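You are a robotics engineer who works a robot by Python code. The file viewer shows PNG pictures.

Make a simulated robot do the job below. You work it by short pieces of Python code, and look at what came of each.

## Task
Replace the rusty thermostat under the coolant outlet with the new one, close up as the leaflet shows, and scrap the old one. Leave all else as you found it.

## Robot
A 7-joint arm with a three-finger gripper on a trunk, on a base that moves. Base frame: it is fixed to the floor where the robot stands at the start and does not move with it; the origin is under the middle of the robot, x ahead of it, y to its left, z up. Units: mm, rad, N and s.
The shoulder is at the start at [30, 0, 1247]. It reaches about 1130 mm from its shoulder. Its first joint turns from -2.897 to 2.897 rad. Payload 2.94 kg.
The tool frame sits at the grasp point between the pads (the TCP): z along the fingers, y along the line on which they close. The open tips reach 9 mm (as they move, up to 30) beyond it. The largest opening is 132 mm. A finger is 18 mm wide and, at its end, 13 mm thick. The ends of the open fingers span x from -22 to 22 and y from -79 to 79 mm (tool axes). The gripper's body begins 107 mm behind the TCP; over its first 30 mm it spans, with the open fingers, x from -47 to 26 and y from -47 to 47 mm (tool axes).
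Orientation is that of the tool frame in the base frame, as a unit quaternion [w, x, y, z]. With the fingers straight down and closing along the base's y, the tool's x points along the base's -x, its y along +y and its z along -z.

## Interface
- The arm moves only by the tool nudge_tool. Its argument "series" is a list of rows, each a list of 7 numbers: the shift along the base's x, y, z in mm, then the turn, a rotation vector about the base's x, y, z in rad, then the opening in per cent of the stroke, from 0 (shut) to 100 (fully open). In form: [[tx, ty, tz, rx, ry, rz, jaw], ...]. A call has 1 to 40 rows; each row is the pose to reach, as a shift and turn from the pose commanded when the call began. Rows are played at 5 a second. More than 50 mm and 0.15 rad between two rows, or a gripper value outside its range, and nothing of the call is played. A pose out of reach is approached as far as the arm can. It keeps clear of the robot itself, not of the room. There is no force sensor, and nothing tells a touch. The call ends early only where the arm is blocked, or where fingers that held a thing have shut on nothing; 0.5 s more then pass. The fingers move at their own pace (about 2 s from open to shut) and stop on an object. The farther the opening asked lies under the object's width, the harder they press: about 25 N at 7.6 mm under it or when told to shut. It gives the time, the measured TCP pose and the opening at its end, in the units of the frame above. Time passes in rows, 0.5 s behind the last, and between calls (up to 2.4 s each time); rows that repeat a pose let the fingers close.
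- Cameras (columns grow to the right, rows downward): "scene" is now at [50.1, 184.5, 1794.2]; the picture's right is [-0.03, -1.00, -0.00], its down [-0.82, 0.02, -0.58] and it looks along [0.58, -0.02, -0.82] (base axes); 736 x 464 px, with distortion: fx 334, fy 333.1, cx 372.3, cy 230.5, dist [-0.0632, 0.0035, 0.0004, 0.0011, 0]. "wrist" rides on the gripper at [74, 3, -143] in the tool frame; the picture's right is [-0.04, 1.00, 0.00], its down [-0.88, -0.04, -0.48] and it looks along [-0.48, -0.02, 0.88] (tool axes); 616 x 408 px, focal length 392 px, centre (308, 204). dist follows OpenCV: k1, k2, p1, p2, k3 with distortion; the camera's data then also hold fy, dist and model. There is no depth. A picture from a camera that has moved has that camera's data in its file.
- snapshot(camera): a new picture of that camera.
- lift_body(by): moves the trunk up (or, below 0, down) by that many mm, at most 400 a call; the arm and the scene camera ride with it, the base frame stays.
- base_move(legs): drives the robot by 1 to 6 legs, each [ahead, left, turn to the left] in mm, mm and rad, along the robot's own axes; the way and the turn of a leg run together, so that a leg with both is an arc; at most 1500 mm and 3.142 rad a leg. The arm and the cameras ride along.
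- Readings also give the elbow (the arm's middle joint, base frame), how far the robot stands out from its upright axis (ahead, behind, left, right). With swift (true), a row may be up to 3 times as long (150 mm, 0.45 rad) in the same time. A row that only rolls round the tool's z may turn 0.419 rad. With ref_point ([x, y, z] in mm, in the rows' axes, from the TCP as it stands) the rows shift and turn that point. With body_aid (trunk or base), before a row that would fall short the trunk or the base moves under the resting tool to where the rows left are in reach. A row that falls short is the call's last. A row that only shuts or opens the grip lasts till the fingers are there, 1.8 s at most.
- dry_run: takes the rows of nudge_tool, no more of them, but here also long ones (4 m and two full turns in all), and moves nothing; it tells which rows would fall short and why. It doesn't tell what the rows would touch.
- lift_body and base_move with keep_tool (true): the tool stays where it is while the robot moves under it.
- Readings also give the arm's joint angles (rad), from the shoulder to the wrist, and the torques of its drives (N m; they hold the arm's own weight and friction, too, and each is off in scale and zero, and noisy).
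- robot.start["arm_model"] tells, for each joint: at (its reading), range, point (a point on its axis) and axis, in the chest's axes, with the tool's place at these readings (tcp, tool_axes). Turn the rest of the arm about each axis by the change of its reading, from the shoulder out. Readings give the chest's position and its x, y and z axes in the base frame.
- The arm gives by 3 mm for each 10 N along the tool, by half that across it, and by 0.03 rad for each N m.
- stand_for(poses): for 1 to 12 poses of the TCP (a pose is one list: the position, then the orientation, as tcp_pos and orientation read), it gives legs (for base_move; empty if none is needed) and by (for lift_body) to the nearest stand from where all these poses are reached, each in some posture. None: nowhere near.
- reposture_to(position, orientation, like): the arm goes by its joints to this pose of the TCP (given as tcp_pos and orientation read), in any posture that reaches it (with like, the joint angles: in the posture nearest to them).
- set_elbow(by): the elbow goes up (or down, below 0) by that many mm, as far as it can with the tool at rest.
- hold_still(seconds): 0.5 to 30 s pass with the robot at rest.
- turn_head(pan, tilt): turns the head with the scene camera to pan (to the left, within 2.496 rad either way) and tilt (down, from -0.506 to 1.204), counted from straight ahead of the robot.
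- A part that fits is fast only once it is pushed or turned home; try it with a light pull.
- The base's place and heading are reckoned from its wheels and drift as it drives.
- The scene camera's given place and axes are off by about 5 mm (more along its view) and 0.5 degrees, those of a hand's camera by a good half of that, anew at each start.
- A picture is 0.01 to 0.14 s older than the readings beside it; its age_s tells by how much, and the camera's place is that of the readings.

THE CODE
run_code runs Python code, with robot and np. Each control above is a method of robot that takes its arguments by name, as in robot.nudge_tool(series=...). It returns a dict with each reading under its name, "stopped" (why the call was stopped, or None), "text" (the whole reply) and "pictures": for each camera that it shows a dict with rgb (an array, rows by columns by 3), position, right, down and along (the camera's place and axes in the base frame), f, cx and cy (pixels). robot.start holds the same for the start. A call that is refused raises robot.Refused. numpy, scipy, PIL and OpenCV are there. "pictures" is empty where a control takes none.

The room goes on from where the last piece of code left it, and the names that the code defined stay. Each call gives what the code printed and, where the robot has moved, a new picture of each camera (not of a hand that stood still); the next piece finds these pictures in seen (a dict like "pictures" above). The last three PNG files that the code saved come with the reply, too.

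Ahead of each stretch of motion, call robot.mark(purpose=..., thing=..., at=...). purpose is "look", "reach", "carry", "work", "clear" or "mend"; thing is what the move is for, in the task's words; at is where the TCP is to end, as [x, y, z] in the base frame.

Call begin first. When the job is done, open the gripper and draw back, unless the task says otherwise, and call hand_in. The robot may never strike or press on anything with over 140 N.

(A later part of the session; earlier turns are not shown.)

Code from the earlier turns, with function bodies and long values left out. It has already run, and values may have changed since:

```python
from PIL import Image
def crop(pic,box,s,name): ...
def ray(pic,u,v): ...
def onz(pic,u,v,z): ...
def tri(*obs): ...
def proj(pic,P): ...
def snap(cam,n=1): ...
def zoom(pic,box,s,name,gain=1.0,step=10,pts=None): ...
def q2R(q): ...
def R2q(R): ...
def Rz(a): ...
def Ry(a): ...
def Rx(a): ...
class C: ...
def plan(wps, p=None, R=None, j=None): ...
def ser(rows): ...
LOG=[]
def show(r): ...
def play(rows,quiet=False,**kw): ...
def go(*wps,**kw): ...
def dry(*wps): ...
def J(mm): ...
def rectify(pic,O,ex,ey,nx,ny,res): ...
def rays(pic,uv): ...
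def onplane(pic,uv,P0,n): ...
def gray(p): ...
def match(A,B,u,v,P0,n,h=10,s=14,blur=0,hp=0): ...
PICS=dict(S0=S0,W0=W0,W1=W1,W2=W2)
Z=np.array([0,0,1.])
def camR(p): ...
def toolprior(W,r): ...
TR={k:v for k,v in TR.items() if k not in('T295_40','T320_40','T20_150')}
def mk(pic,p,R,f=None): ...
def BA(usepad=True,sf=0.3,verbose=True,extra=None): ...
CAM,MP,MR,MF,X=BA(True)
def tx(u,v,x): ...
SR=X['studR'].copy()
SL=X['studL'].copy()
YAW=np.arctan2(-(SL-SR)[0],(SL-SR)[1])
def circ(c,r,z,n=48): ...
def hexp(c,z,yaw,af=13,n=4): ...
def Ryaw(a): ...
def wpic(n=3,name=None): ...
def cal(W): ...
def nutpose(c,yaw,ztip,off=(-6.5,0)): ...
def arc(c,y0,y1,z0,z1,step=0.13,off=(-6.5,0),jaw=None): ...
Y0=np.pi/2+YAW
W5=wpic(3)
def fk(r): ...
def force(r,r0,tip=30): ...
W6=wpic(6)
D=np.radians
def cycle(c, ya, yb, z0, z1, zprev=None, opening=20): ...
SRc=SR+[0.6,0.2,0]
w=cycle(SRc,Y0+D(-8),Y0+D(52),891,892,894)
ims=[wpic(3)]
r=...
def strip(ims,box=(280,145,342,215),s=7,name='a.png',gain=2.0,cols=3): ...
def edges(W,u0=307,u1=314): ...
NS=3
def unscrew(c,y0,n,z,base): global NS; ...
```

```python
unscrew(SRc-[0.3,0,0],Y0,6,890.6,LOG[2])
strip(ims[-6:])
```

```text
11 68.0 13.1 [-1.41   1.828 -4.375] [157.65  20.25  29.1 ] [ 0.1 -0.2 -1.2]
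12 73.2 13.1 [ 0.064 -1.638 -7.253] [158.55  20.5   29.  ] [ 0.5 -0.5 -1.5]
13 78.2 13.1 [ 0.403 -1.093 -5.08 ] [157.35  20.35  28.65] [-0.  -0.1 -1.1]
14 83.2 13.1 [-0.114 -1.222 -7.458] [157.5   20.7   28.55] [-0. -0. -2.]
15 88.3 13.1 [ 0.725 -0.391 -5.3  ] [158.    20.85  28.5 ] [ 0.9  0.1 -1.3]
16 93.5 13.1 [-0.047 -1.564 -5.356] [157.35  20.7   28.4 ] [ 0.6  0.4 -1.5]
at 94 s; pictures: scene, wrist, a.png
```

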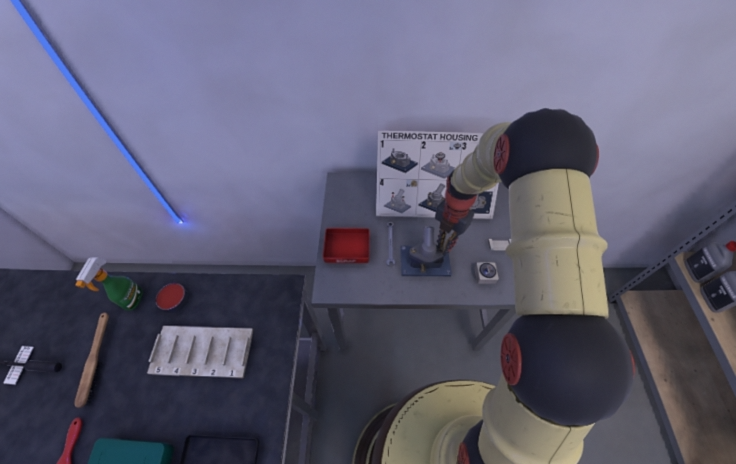

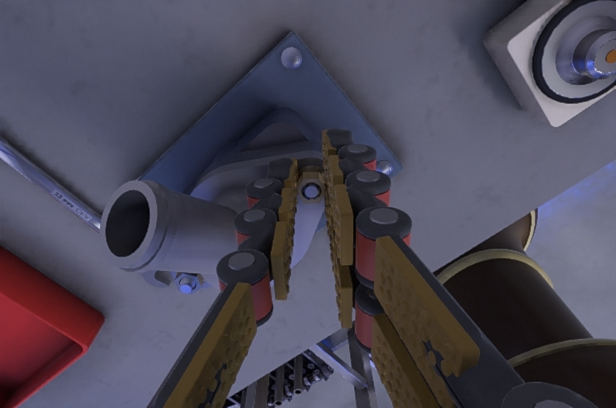

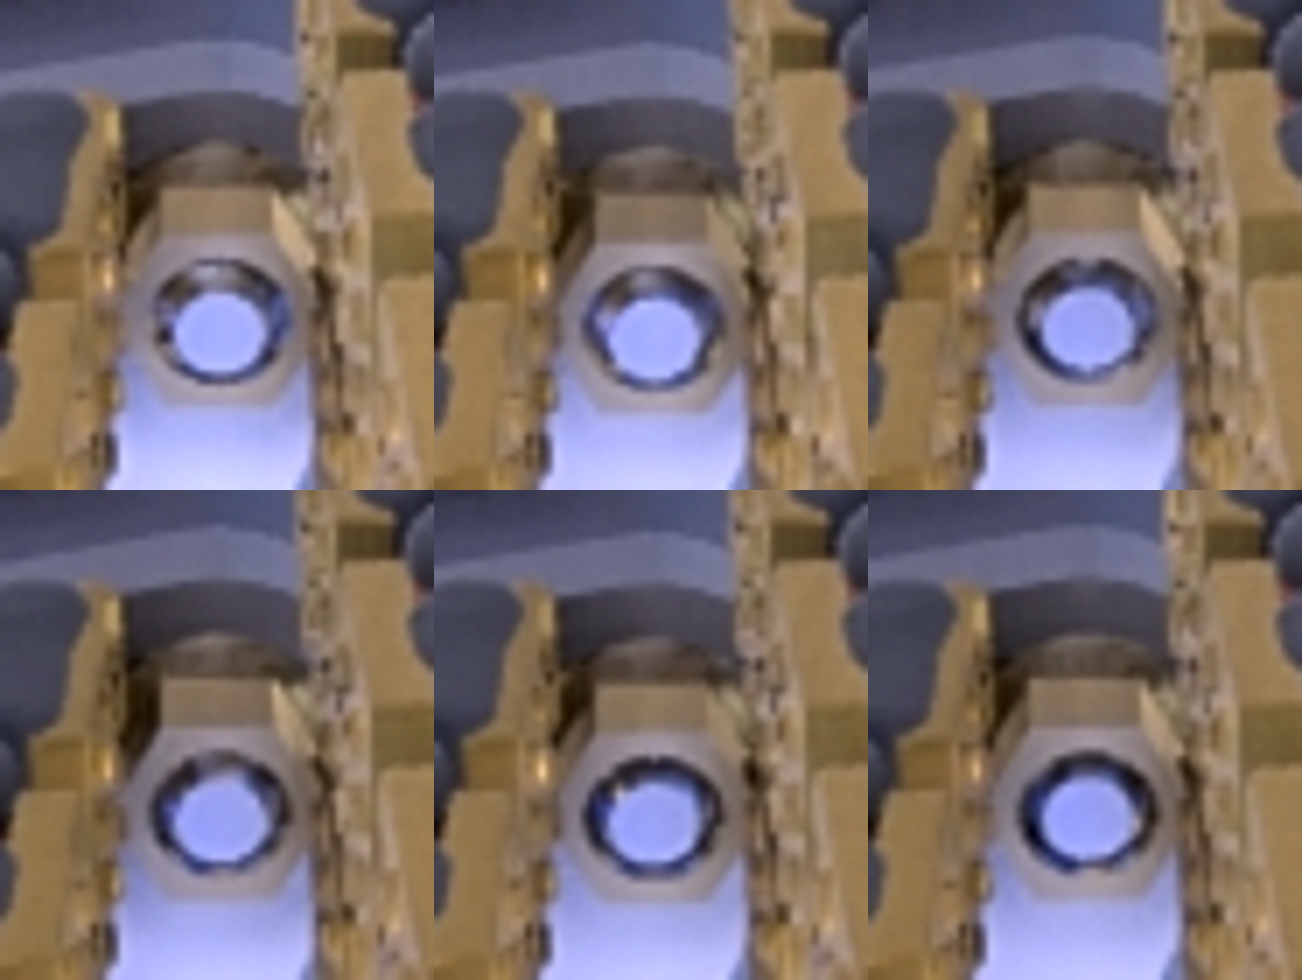

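```python
import time;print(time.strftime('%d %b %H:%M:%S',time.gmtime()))
def edges(W,u0=307,u1=314):
    a=W['rgb'].astype(float)[:,u0:u1+1].mean(1)
    from scipy.ndimage import gaussian_filter1d as gf
    from scipy.interpolate import CubicSpline
    v=np.arange(140,215,0.05)
    def g(sig): return CubicSpline(np.arange(len(sig)),gf(sig,0.8))(v,1)
    gb=g(a[:,2]);gc=g(a[:,2]-a[:,0])
    def pk(gr,lo,hi): 
        m=(v>lo)&(v<hi);return v[m][gr[m].argmax()]
    fl=pk(-gb,156.5-.17*NS,163-.17*NS)
    return fl,pk(gc,fl+15.5+.17*NS,fl+21.5+.17*NS)-fl
unscrew(SRc-[0.3,0,0],Y0,6,890.6,LOG[2])
strip(ims[-6:]);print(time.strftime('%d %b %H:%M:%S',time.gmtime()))
```

```text
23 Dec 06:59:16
17 98.7 13.1 [ 1.071 -1.648 -9.257] [156.55  21.25] [ 0.4  0.4 -1.6]
18 103.9 13.1 [-2.459  1.15  -7.265] [157.45  21.2 ] [ 0.7  0.2 -2. ]
19 109.1 13.1 [-0.178 -1.72  -8.028] [158.6  21.8] [ 1.2 -0.2 -2.4]
20 114.5 13.1 [-1.432 -0.549 -1.035] [156.4   21.15] [ 0.2 -0.4 -1.2]
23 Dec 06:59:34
at 115 s; pictures: scene, wrist, a.png
```

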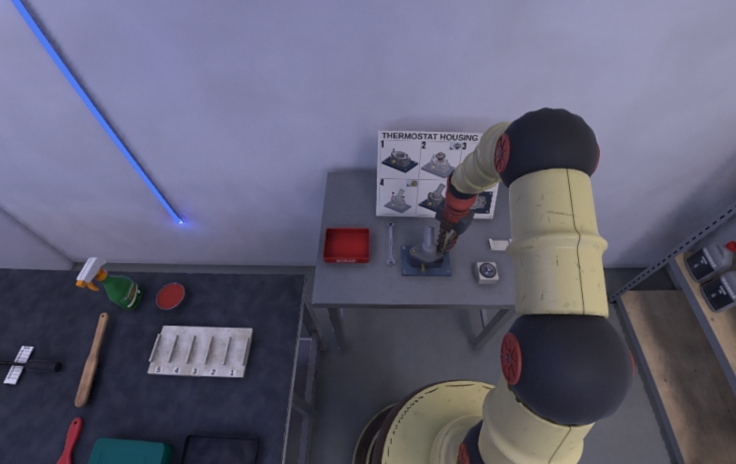

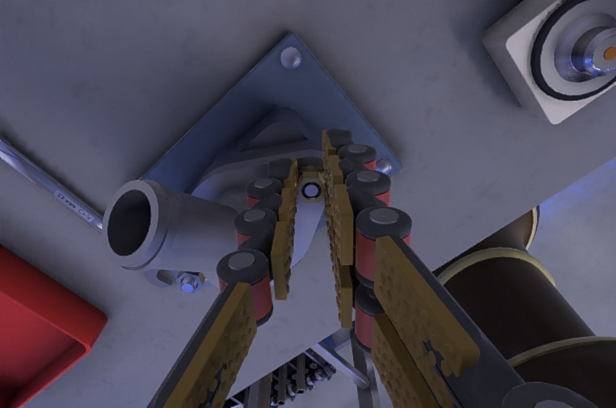

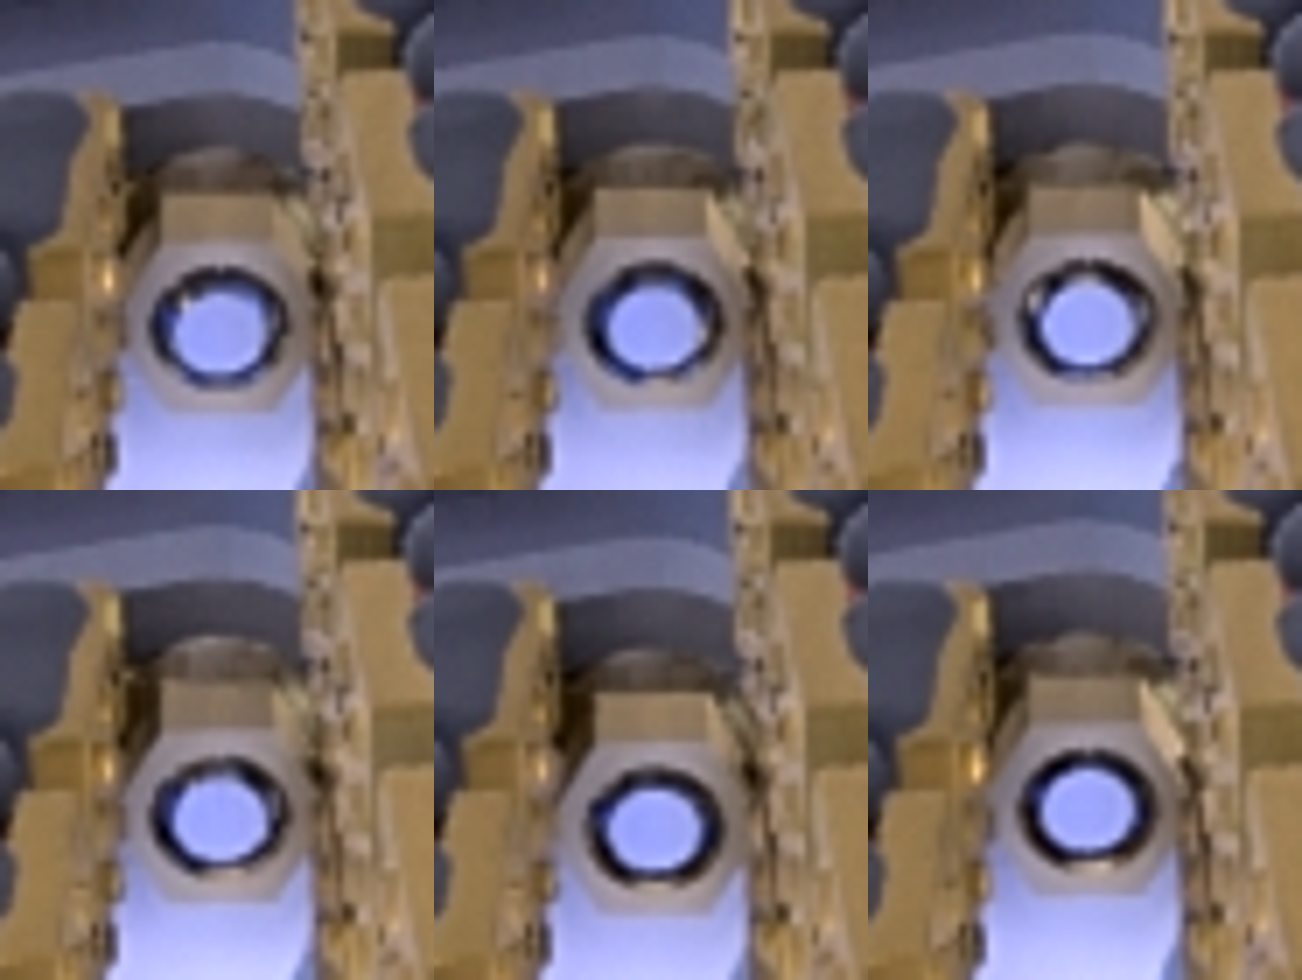

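```python
def unscrew(c,y0,n,z,base):
    global NS
    for i in range(n):
        r=go(*cycle(c,y0+D(-8),y0+D(52),z+0.208*NS,z+0.208*NS+2.0),quiet=True);NS+=1
        W=wpic(3);ims.append(W);e=edges(W);F=force(r,base)
        print(NS,r['time'],r['gripper_width'],F,np.round(e,2),np.round(np.array(r['tcp_pos'])-C.p,1))
        d=e[1]-(18.3+.168*NS)
        if r['stopped'] or abs(r['gripper_width']-13.1)>0.7 or abs(d)>1.3 or (F[2]>-2.5 and abs(d)>0.6): break
unscrew(SRc-[0.3,0,0],Y0,10,890.6,LOG[2])
strip(ims[-6:])
```

```text
21 119.8 13.1 [-0.008 -0.564 -7.305] [155.55  21.95] [-0.1 -0.1 -1.8]
22 124.8 13.1 [ 3.173 -2.44  -4.105] [157.75  22.2 ] [ 0.8  0.5 -2.3]
23 130.0 13.1 [-0.661  2.175 -7.72 ] [156.65  22.25] [ 0.6  0.6 -2.2]
24 134.8 13.1 [-1.599 -0.269 -6.921] [155.5   22.15] [ 0.3  0.8 -2. ]
25 139.8 13.1 [-1.414  0.01  -6.897] [155.6  22.4] [-0.3 -1.  -2. ]
26 144.8 13.1 [-1.935 -0.514 -4.54 ] [153.85  25.9 ] [ 0.6  0.9 -1.5]
at 145 s; pictures: scene, wrist, a.png
```

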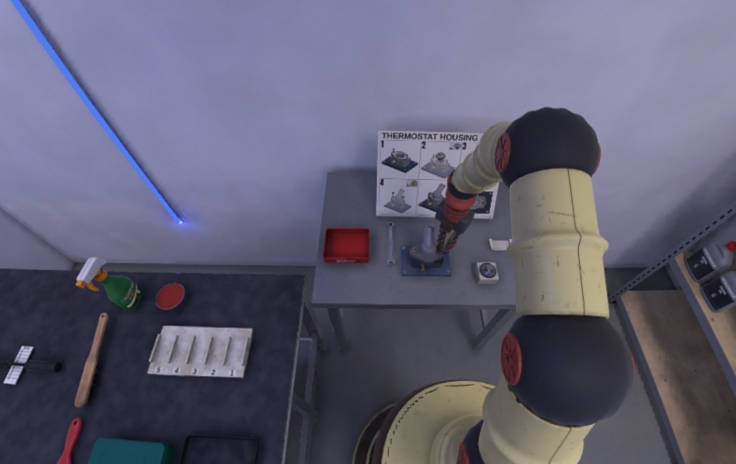

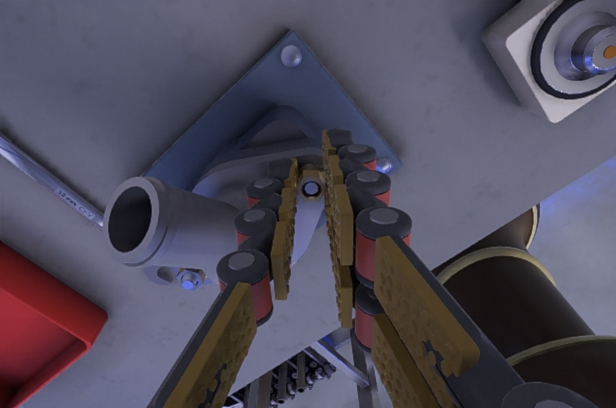

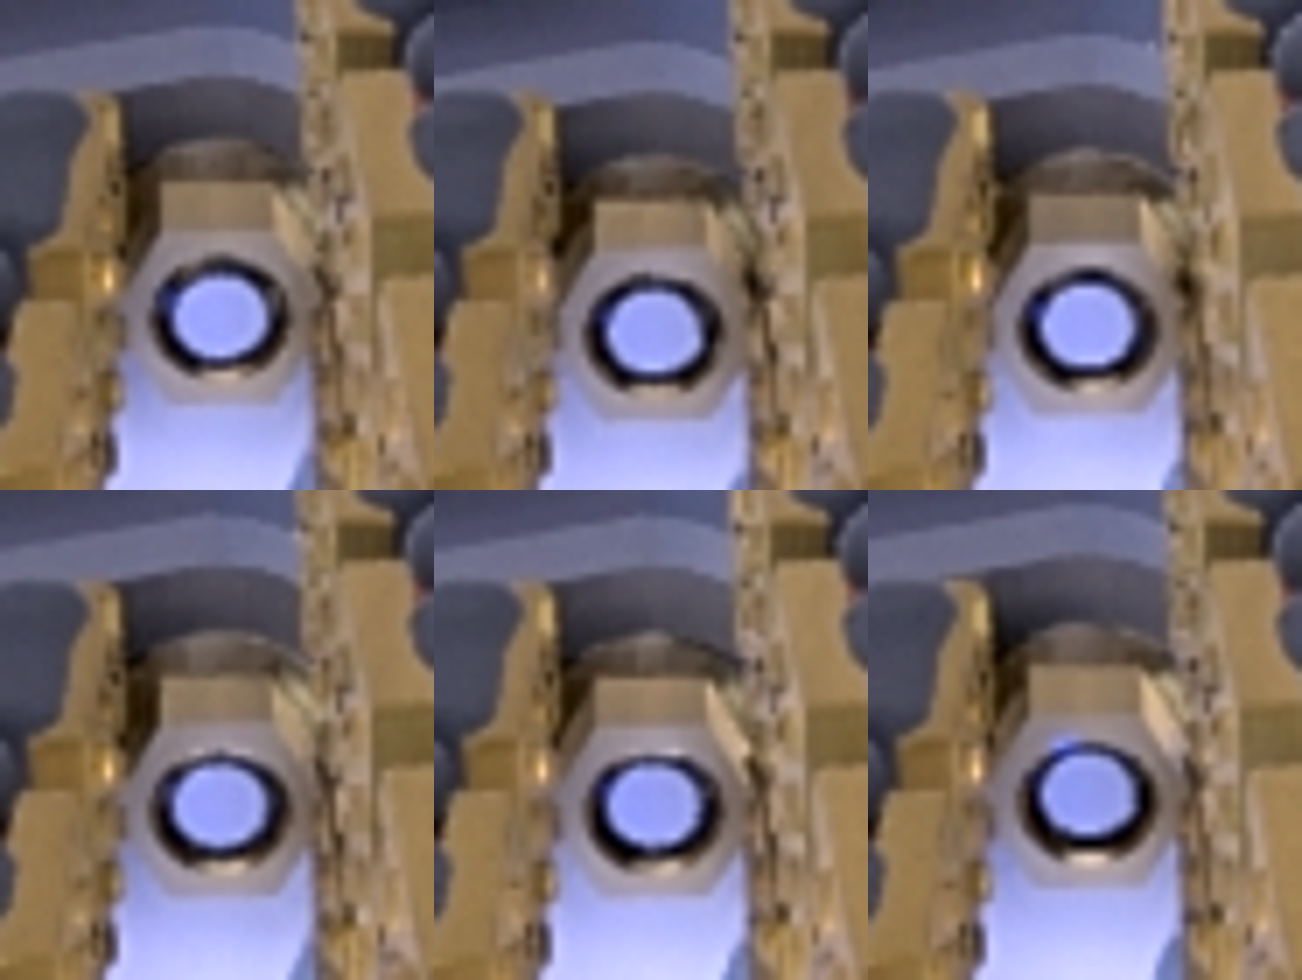

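```python
from scipy.ndimage import gaussian_filter1d as gf
from scipy.interpolate import CubicSpline
def edges(W,ns=None,u0=305,u1=316):
    ns=NS if ns is None else ns
    a=W['rgb'].astype(float)[:,u0:u1+1].mean(1)
    v=np.arange(135,215,0.05)
    def g(sig): return CubicSpline(np.arange(len(sig)),gf(sig,0.8))(v,1)
    def pk(gr,lo,hi): 
        m=(v>lo)&(v<hi);return v[m][gr[m].argmax()]
    fl=pk(-g(a[:,2]),156-.15*ns,162.5-.15*ns)
    return fl,pk(g(a[:,0]),fl+9+.165*ns,fl+14.5+.165*ns)-fl
print([round(edges(W,i+1)[1]-.165*(i+1),2) for i,W in enumerate(ims)])
E0=np.median([edges(W,i+1)[1]-.165*(i+1) for i,W in enumerate(ims)])
def unscrew(c,y0,n,z,base):
    global NS
    for i in range(n):
        r=go(*cycle(c,y0+D(-8),y0+D(52),z+0.208*NS,z+0.208*NS+2.0),quiet=True);NS+=1
        W=wpic(3);ims.append(W);e=edges(W);F=force(r,base)
        d=e[1]-(E0+.165*NS)
        print(NS,r['time'],r['gripper_width'],F,np.round([e[0],d],2),np.round(np.array(r['tcp_pos'])-C.p,1))
        if r['stopped'] or abs(r['gripper_width']-13.1)>0.7 or abs(d)>1.0 or (F[2]>-2.5 and abs(d)>0.6): break
unscrew(SRc-[0.3,0,0],Y0,10,890.6,LOG[2])
strip(ims[-6:])
```

```text
[np.float64(11.69), np.float64(11.67), np.float64(11.66), np.float64(11.54), np.float64(11.73), np.float64(11.81), np.float64(11.8), np.float64(11.58), np.float64(11.82), np.float64(12.0), np.float64(11.84), np.float64(11.82), np.float64(11.61), np.float64(11.64), np.float64(11.53), np.float64(11.41), np.float64(11.85), np.float64(11.68), np.float64(11.67), np.float64(11.55), np.float64(11.49), np.float64(11.72), np.float64(11.71), np.float64(11.79), np.float64(11.63), np.float64(11.21)]
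27 149.8 13.1 [ 0.727 -1.296 -8.145] [154.8   -0.18] [-0.8  0.6 -2.4]
28 155.1 13.1 [ 0.768 -0.939 -4.117] [154.55  -0.34] [ 0.2 -0.  -1.5]
29 160.1 13.1 [ 1.254 -0.464 -4.667] [153.7    0.09] [ 0.1  0.1 -1.5]
30 165.3 13.1 [-0.14  -0.662 -0.214] [154.7    0.43] [-0.1 -0.1  0.6]
31 170.3 13.1 [ 0.131 -0.616 -0.847] [154.05   0.71] [-0.1  0.3  0.8]
at 170 s; pictures: scene, wrist, a.png
```

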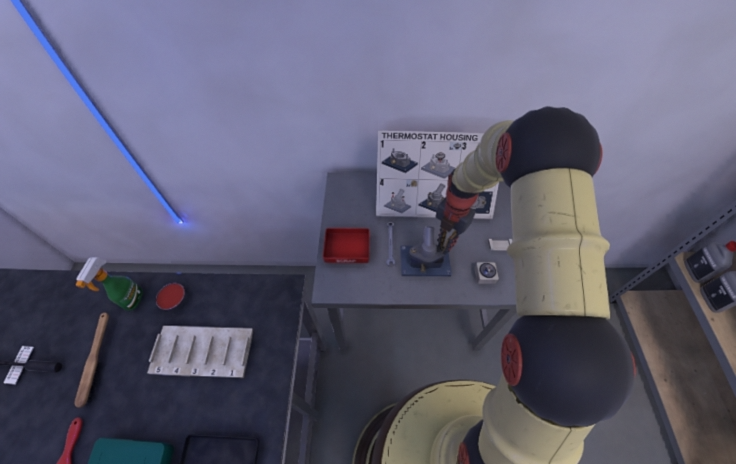

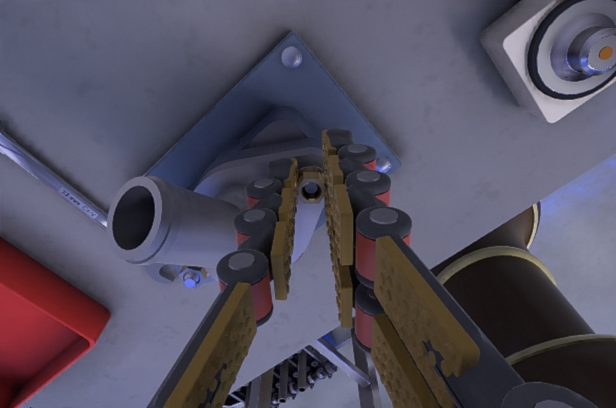

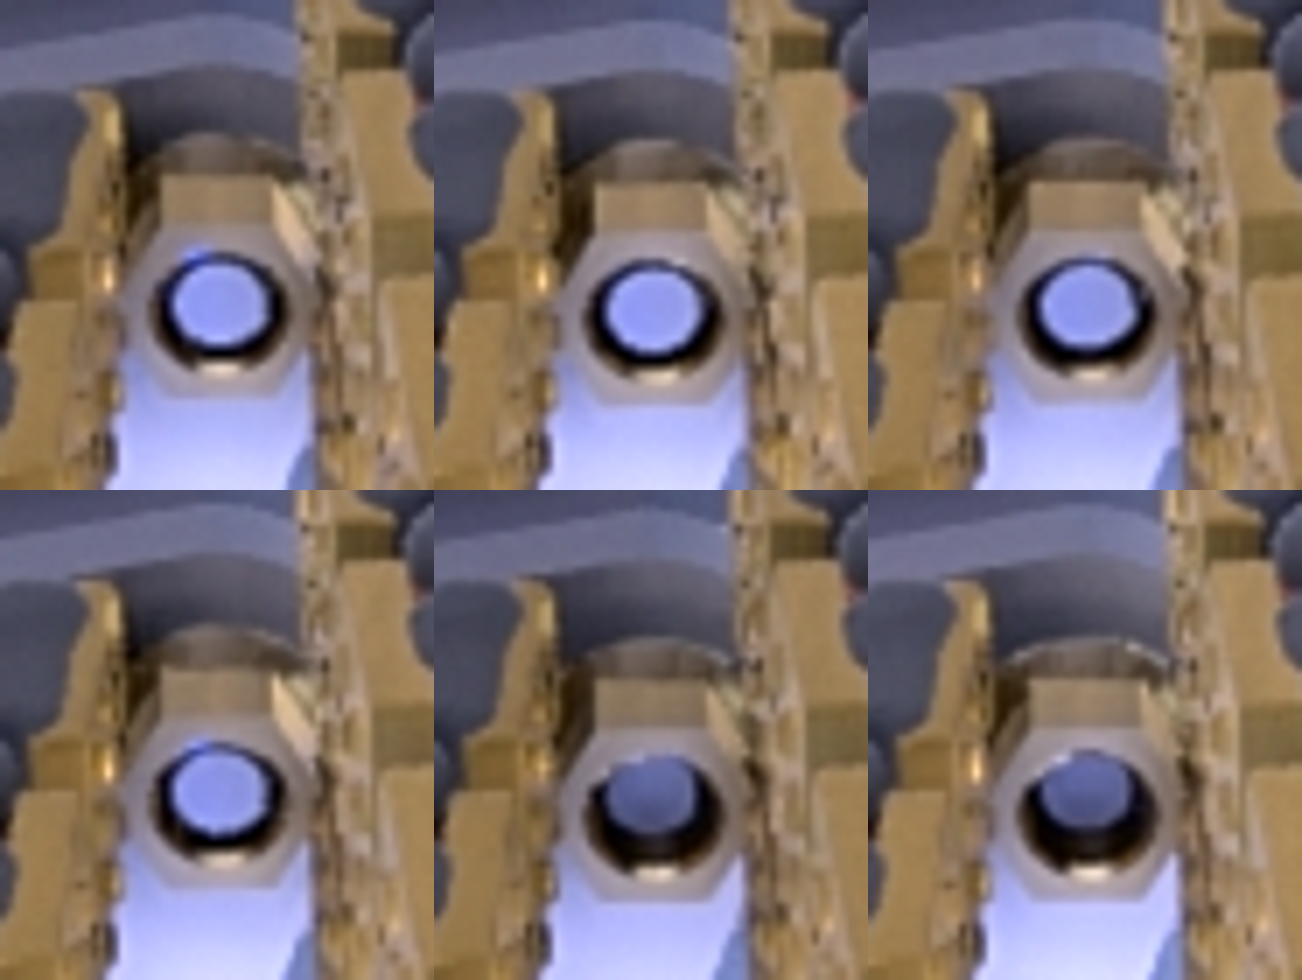

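```python
W7=ims[-1];PICS['W7']=W7;imsR=ims
YR=Y0+D(52)
NR=np.array([610.,-135])
p1,R=nutpose(SRc,YR,916);p2,_=nutpose([603,-95],YR,912);p3,_=nutpose(NR,YR,875);p4,_=nutpose(NR,YR,833)
robot.mark(purpose='carry',thing='right nut',at=list(p4-[0,0,11]))
r=go((p1,R,None,9),(p2,R,None,25),(p3,R,None,30),(p4,R,None,22))
W8=wpic(4,'W8')
zoom(W8,(0,0,616,408),2.4,'b.png',1.4,50,pts=proj(cal(W8),np.array([X['riv1'],X['riv2'],SR,SL,X['boxc']])))
zoom(W7,(0,0,616,408),2.4,'a.png',1.4,50,pts=proj(cal(W7),np.array([X['riv1'],X['riv2'],SR,SL,X['boxc']])))
strip([W7,W8],name='c.png')
```

```text
t 172.4 stop None tcp [613.9, -140.4, 863.6] err [-1.  -1.2  0.6] [-0.001  0.003 -0.002] w 13.1
   q [0.237, 0.579, 0.656, 1.368, 0.0, 0.534, -2.672] tau [-0.25, -29.73, -20.93, -6.96, -0.1, 0.01, -0.08]
at 172 s; pictures: scene, wrist, b.png, a.png, c.png
```

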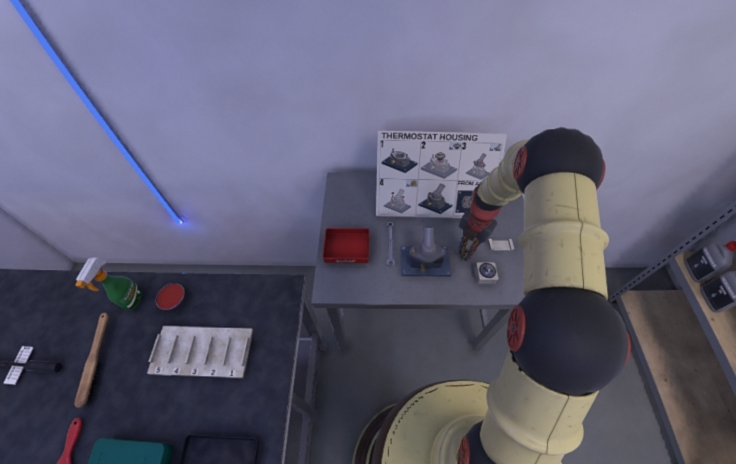

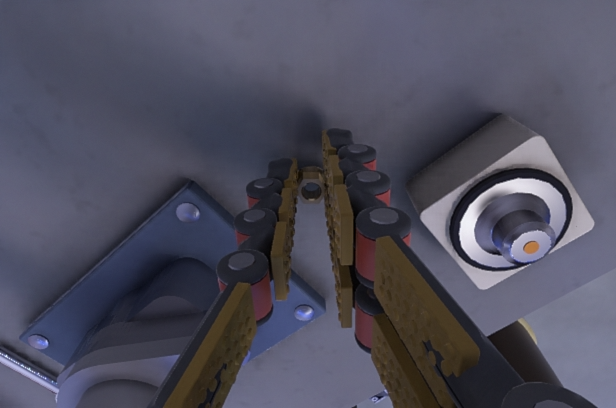

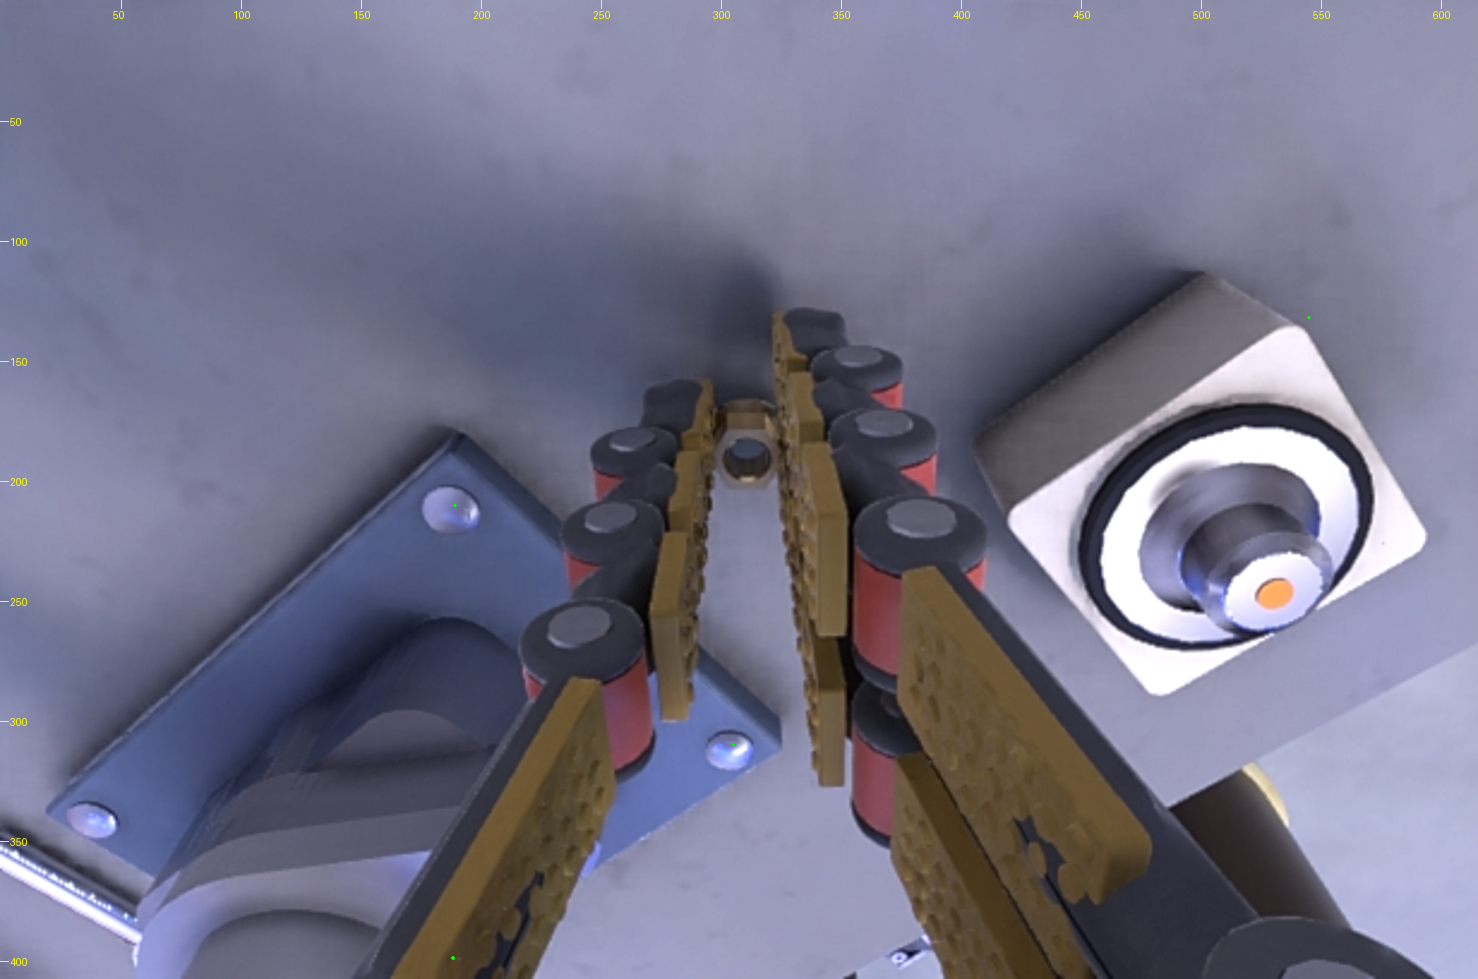

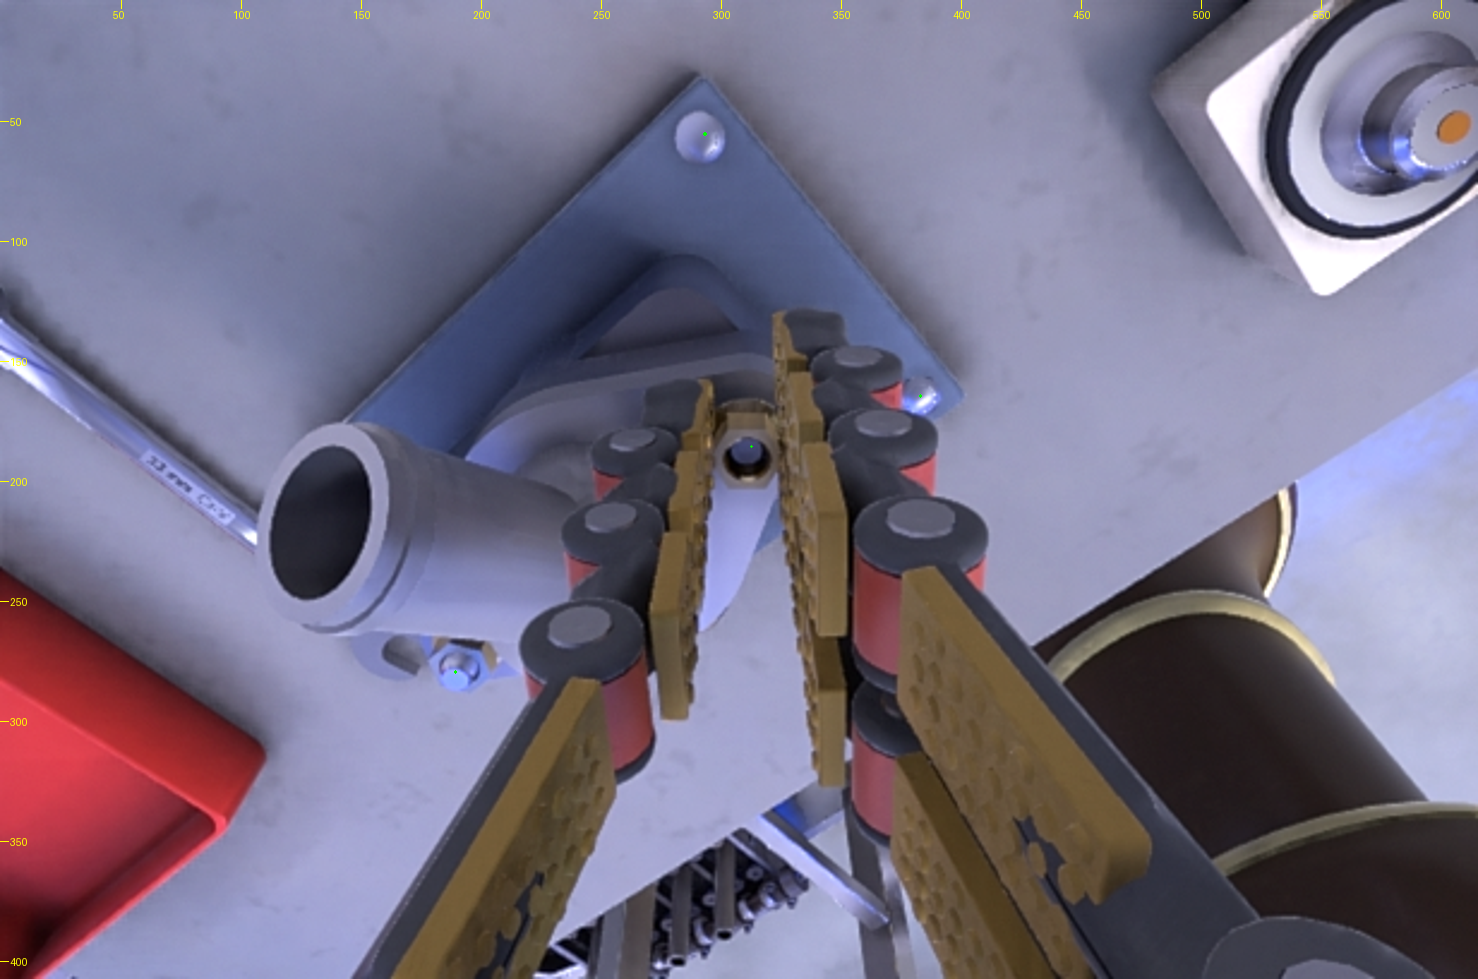

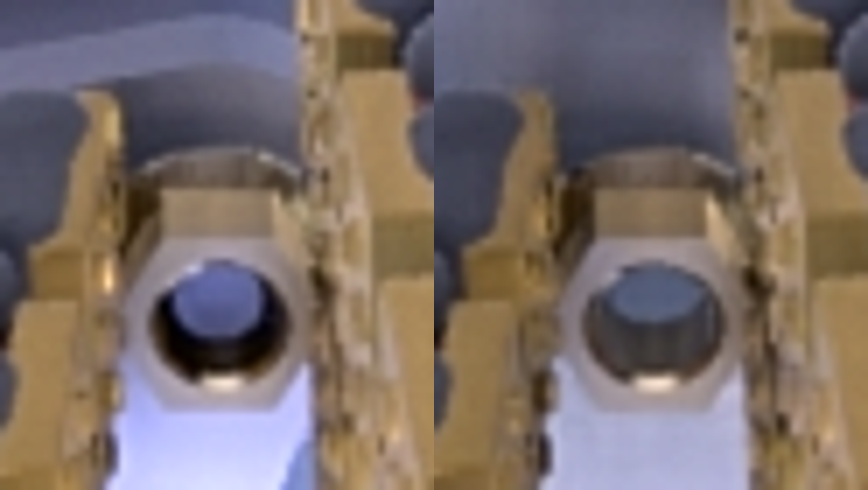

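```python
TR.pop('boxc',None);TR.pop('pc1');TR.pop('pc2')
TR['riv1'].update(W7=(290.8,56.5),W8=(187.3,211.8));TR['riv2'].update(W8=(303,312.3));TR['studL'].update(W7=(189,282))
TR['newtop']=dict(W7=(605,52.5),W8=(530.5,247))
TR['riv3']=dict(W8=(37.5,341.3),S0=(402.3,247.5))
def addT(ka,kb,pts,z=818,th=0.8,s=8):
    A,B=cal(PICS[ka]),cal(PICS[kb]);n=0
    for u,v in pts:
        q,c=match(A,B,u,v,[0,0,z],Z,h=14,s=s,hp=5)
        if c>th:
            t={ka:(u,v),kb:tuple(q)};x=tri((A,u,v),(B,*q))
            if abs(x[0][2]-z)<8: TR['T%s%s_%d_%d'%(ka,kb,u,v)]=t;n+=1
    print(ka,kb,n)
addT('W7','W8',[(u,v) for u in (30,70,110,150,190,230,350,390,430) for v in (20,55)]+[(100,100),(140,100),(430,100),(450,150),(480,140)])
addT('W7','W1',[(u,v) for u in (30,70,110,150,190,230) for v in (20,55)]+[(100,100),(140,100)])
addT('W3','W8',[(u,v) for u in (100,140,180,430,470) for v in (20,60,100)]+[(250,30),(330,30)])
addT('W3','W2',[(u,v) for u in (100,180,430,490) for v in (40,100,170)])
addT('W0','W8',[(u,v) for u in (440,470,500) for v in (335,350)]+[(470,300)])
CAM,MP,MR,MF,X=BA(True)
```

```text
W7 W8 2
W7 W1 2
W3 W8 1
W3 W2 6
W0 W8 0
cost 30.750537517271344 162 
mount [ 2.29  -1.517  0.165] [3.607 1.807 3.197] sd [0.444 0.384 0.534] [1.664 1.56  1.663] 
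scene [ 7.325  1.258 11.828 -0.007 -0.     0.001] f -0.12814347584207914 table 817.569650160996 0.959556569669341
[[ 0.009 -0.059 -0.038  0.     0.    -0.   ]
 [ 0.161  0.248  0.073  0.001 -0.     0.001]
 [-0.621  0.581  0.424 -0.     0.    -0.   ]
 [ 0.496 -0.173 -0.403 -0.    -0.001 -0.001]
 [-0.317  0.398  0.083  0.001  0.     0.001]
 [ 0.115 -0.614  0.041 -0.001  0.001 -0.004]
 [ 0.103 -0.386 -0.178  0.    -0.     0.002]]
pad res [-1.129  1.052 -1.286  0.161 -1.249  0.908 -1.028 -1.003  0.05   0.962
 -0.181 -0.288]
studR [595.951 -52.913 900.162]
studL [599.699  36.898 899.084]
ring [748.578  97.929 825.022]
riv1 [640.456 -79.701 830.087]
riv2 [550.202 -75.833 830.33 ]
cr1 [ 670.33  -316.131  828.661]
cr2 [ 673.349 -236.466  828.947]
cr3 [ 633.676 -234.666  828.763]
newtop [ 542.345 -195.56   873.484]
riv3 [645.746  60.939 829.847]
at 172 s; pictures: none, as the robot has not moved
```

```python
r8=C.r
p,R=nutpose(NR,YR,820.8)
r=go((p,R,None,5));print(force(r,r8))
W9=wpic(3);strip([W8,W9],box=(265,120,360,215),name='c.png')
```

```text
t 173.4 stop None tcp [613.6, -139.9, 851.6] err [-1.3 -0.7  0.8] [ 0.001  0.004 -0.002] w 13.1
   q [0.237, 0.6, 0.66, 1.356, 0.002, 0.524, -2.672] tau [-0.14, -28.92, -20.13, -6.22, -0.28, 0.04, -0.08]
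[0.382 0.532 1.504]
at 173 s; pictures: scene, wrist, c.png
```

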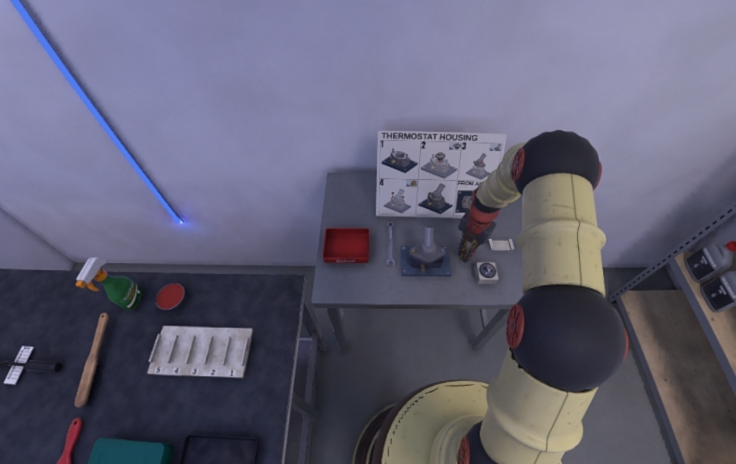

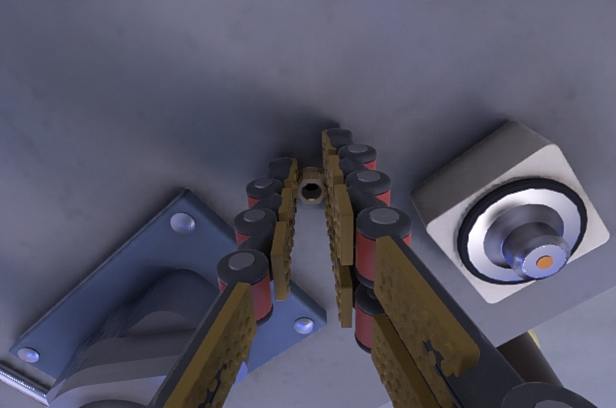

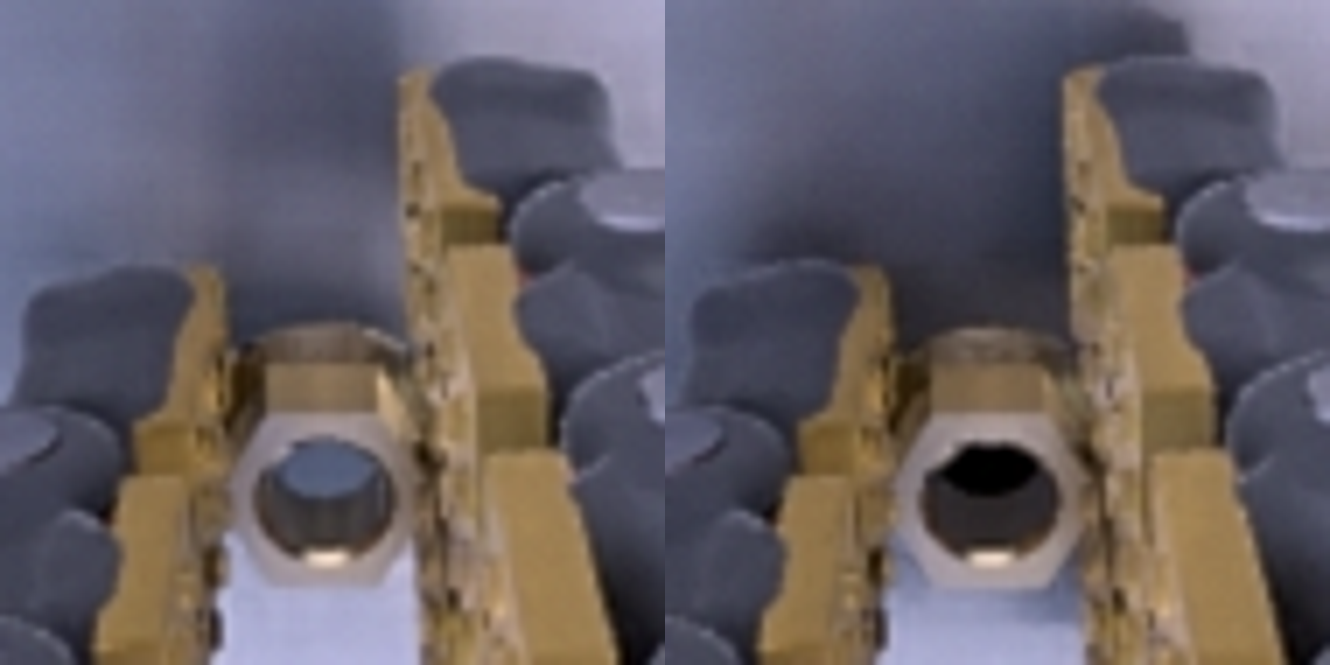

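```python
NRpose=(C.p.copy(),C.R)
robot.mark(purpose='clear',thing='right nut',at=list(C.p+[0,0,40]))
r=go((None,None,J(21)),quiet=True)
W10=wpic(2)
OL=(6.5,0)
SR=X['studR'].copy();SL=X['studL'].copy()
pL,RL=nutpose(SL,Y0-D(30),906,OL)
robot.mark(purpose='reach',thing='left nut of the coolant outlet',at=list(pL-[0,0,15]))
r=go((C.p+[0,0,25],None,None,25),([600,-125,935],Ryaw(YR-D(15)),None,40),([570,-70,968],Ryaw(YR-D(37)),None,40),([565,0,970],Ryaw(YR-D(60)),None,40),(pL+[-5,2,22],Ryaw(YR-D(75)),None,40),(pL,RL,J(20),15))
W11=wpic(3,'W11');rL=r
PL=np.concatenate([circ(SL,9,886,24),hexp(SL,896,YAW),circ(SL,12,886,30),[SL,SR,X['riv3'],X['ring']]])
zoom(W11,(250,100,380,230),8,'a.png',1.6,pts=proj(cal(W11),PL))
strip([W9,W10],box=(265,120,360,215),name='c.png')
```

```text
t 178.6 stop None tcp [603.7, 42.1, 934.6] err [ 0.5 -0.3 -1.4] [-0.003  0.005 -0.001] w 21.2
   q [-0.072, 0.41, 0.646, 1.489, -0.002, 0.593, -0.93] tau [-0.09, -28.49, -21.69, -7.15, -0.04, 0.06, -0.19]
at 179 s; pictures: scene, wrist, a.png, c.png
```

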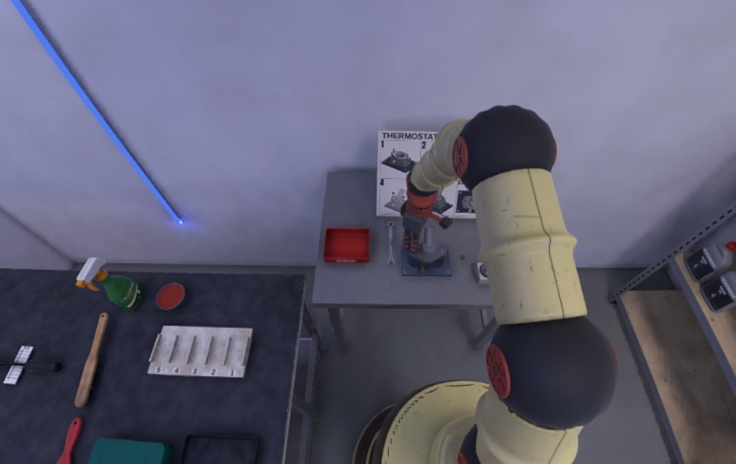

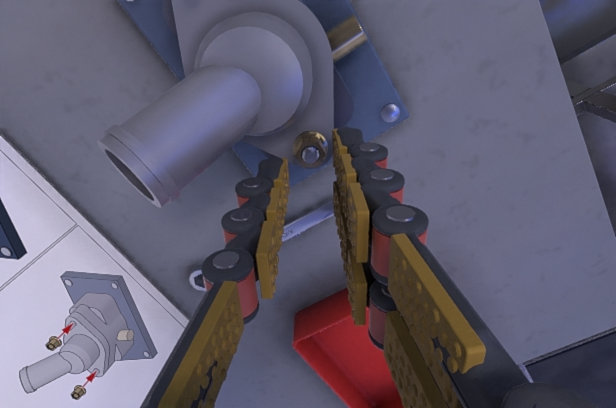

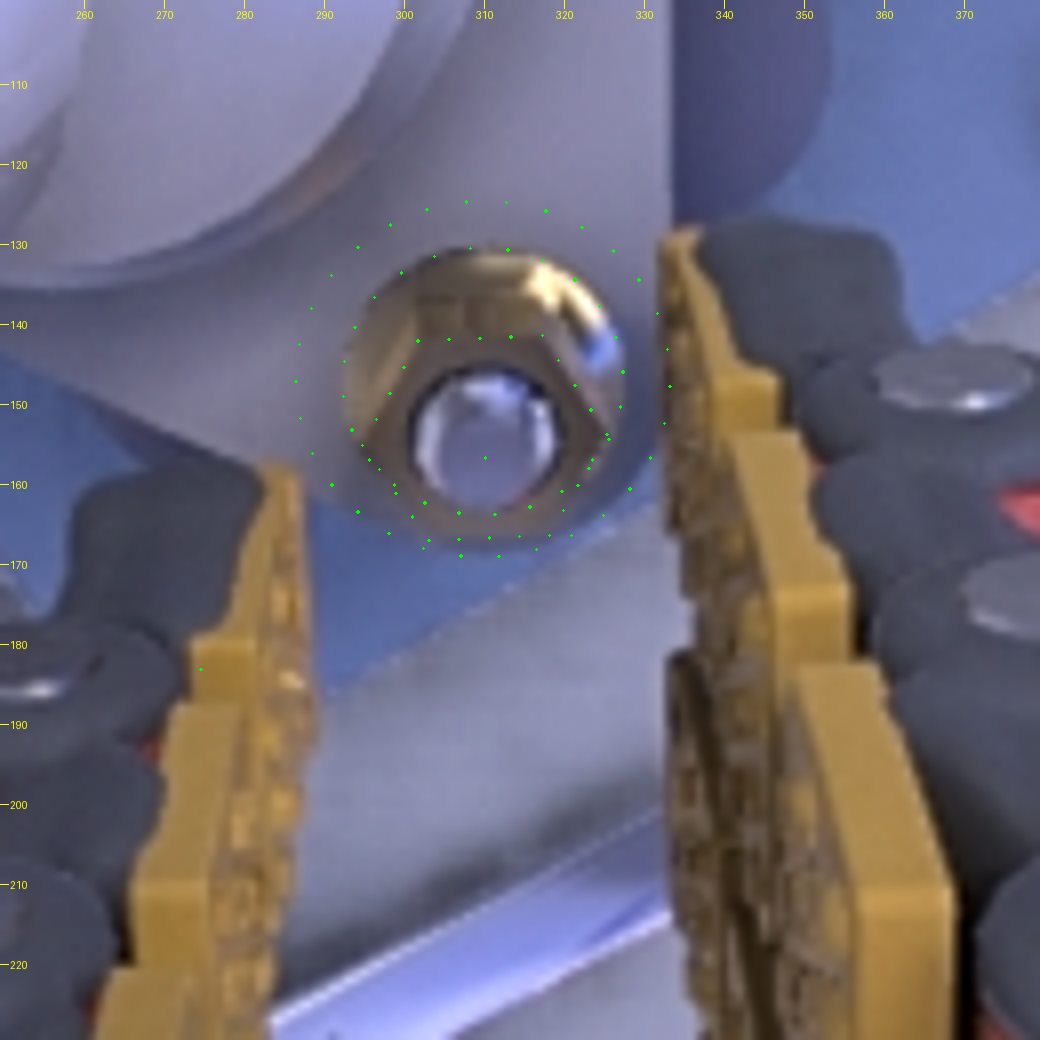

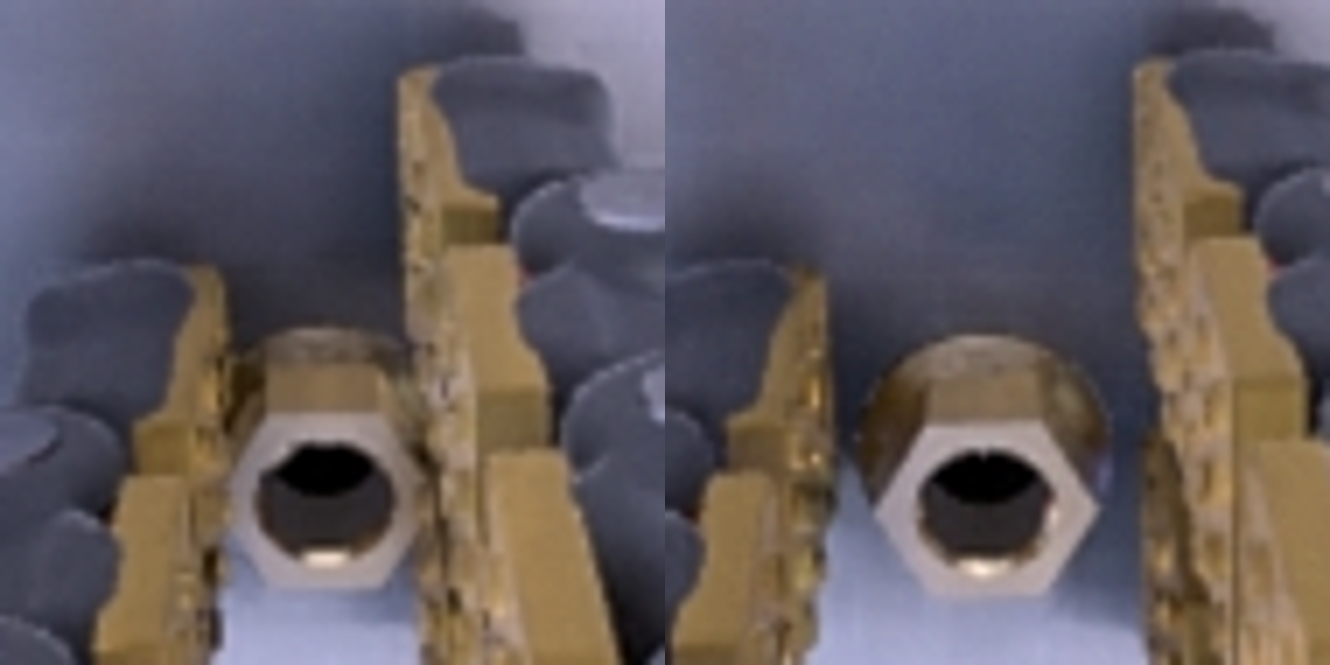

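```python
TR['studL']['W11']=(310,156.8)
SLc=SL+[0,0.2,0]
p,R=nutpose(SLc,Y0-D(30),890.8,OL)
r=go((p,R,None,10),(None,None,0));Wa=wpic(3);print(force(r,rL))
w=arc(SLc,Y0-D(30),Y0+D(8),890.8,891.3,0.13,OL)
robot.mark(purpose='work',thing='left nut of the coolant outlet',at=list(w[-1][0]+[0,0,7]))
r=go(*w);Wb=wpic(3);print(force(r,rL))
strip([Wa,Wb],box=(270,115,350,200),name='c.png')
```

```text
t 180.2 stop None tcp [604.1, 41.6, 920.0] err [ 0.9 -1.  -0.8] [-0.005 -0.003 -0.001] w 12.6
   q [-0.075, 0.428, 0.658, 1.485, -0.007, 0.562, -0.923] tau [-0.73, -28.37, -19.63, -5.95, -0.01, 0.34, -0.12]
[ 1.21  -0.595  1.569]
t 181.8 stop None tcp [599.8, 43.5, 920.9] err [ 0.7 -0.1 -0.4] [0.004 0.002 0.005] w 12.6
   q [-0.072, 0.419, 0.661, 1.496, 0.009, 0.559, -1.607] tau [1.91, -29.74, -20.98, -6.28, -0.6, 0.63, -0.03]
[ 1.858  3.676 -2.014]
at 182 s; pictures: scene, wrist, c.png
```

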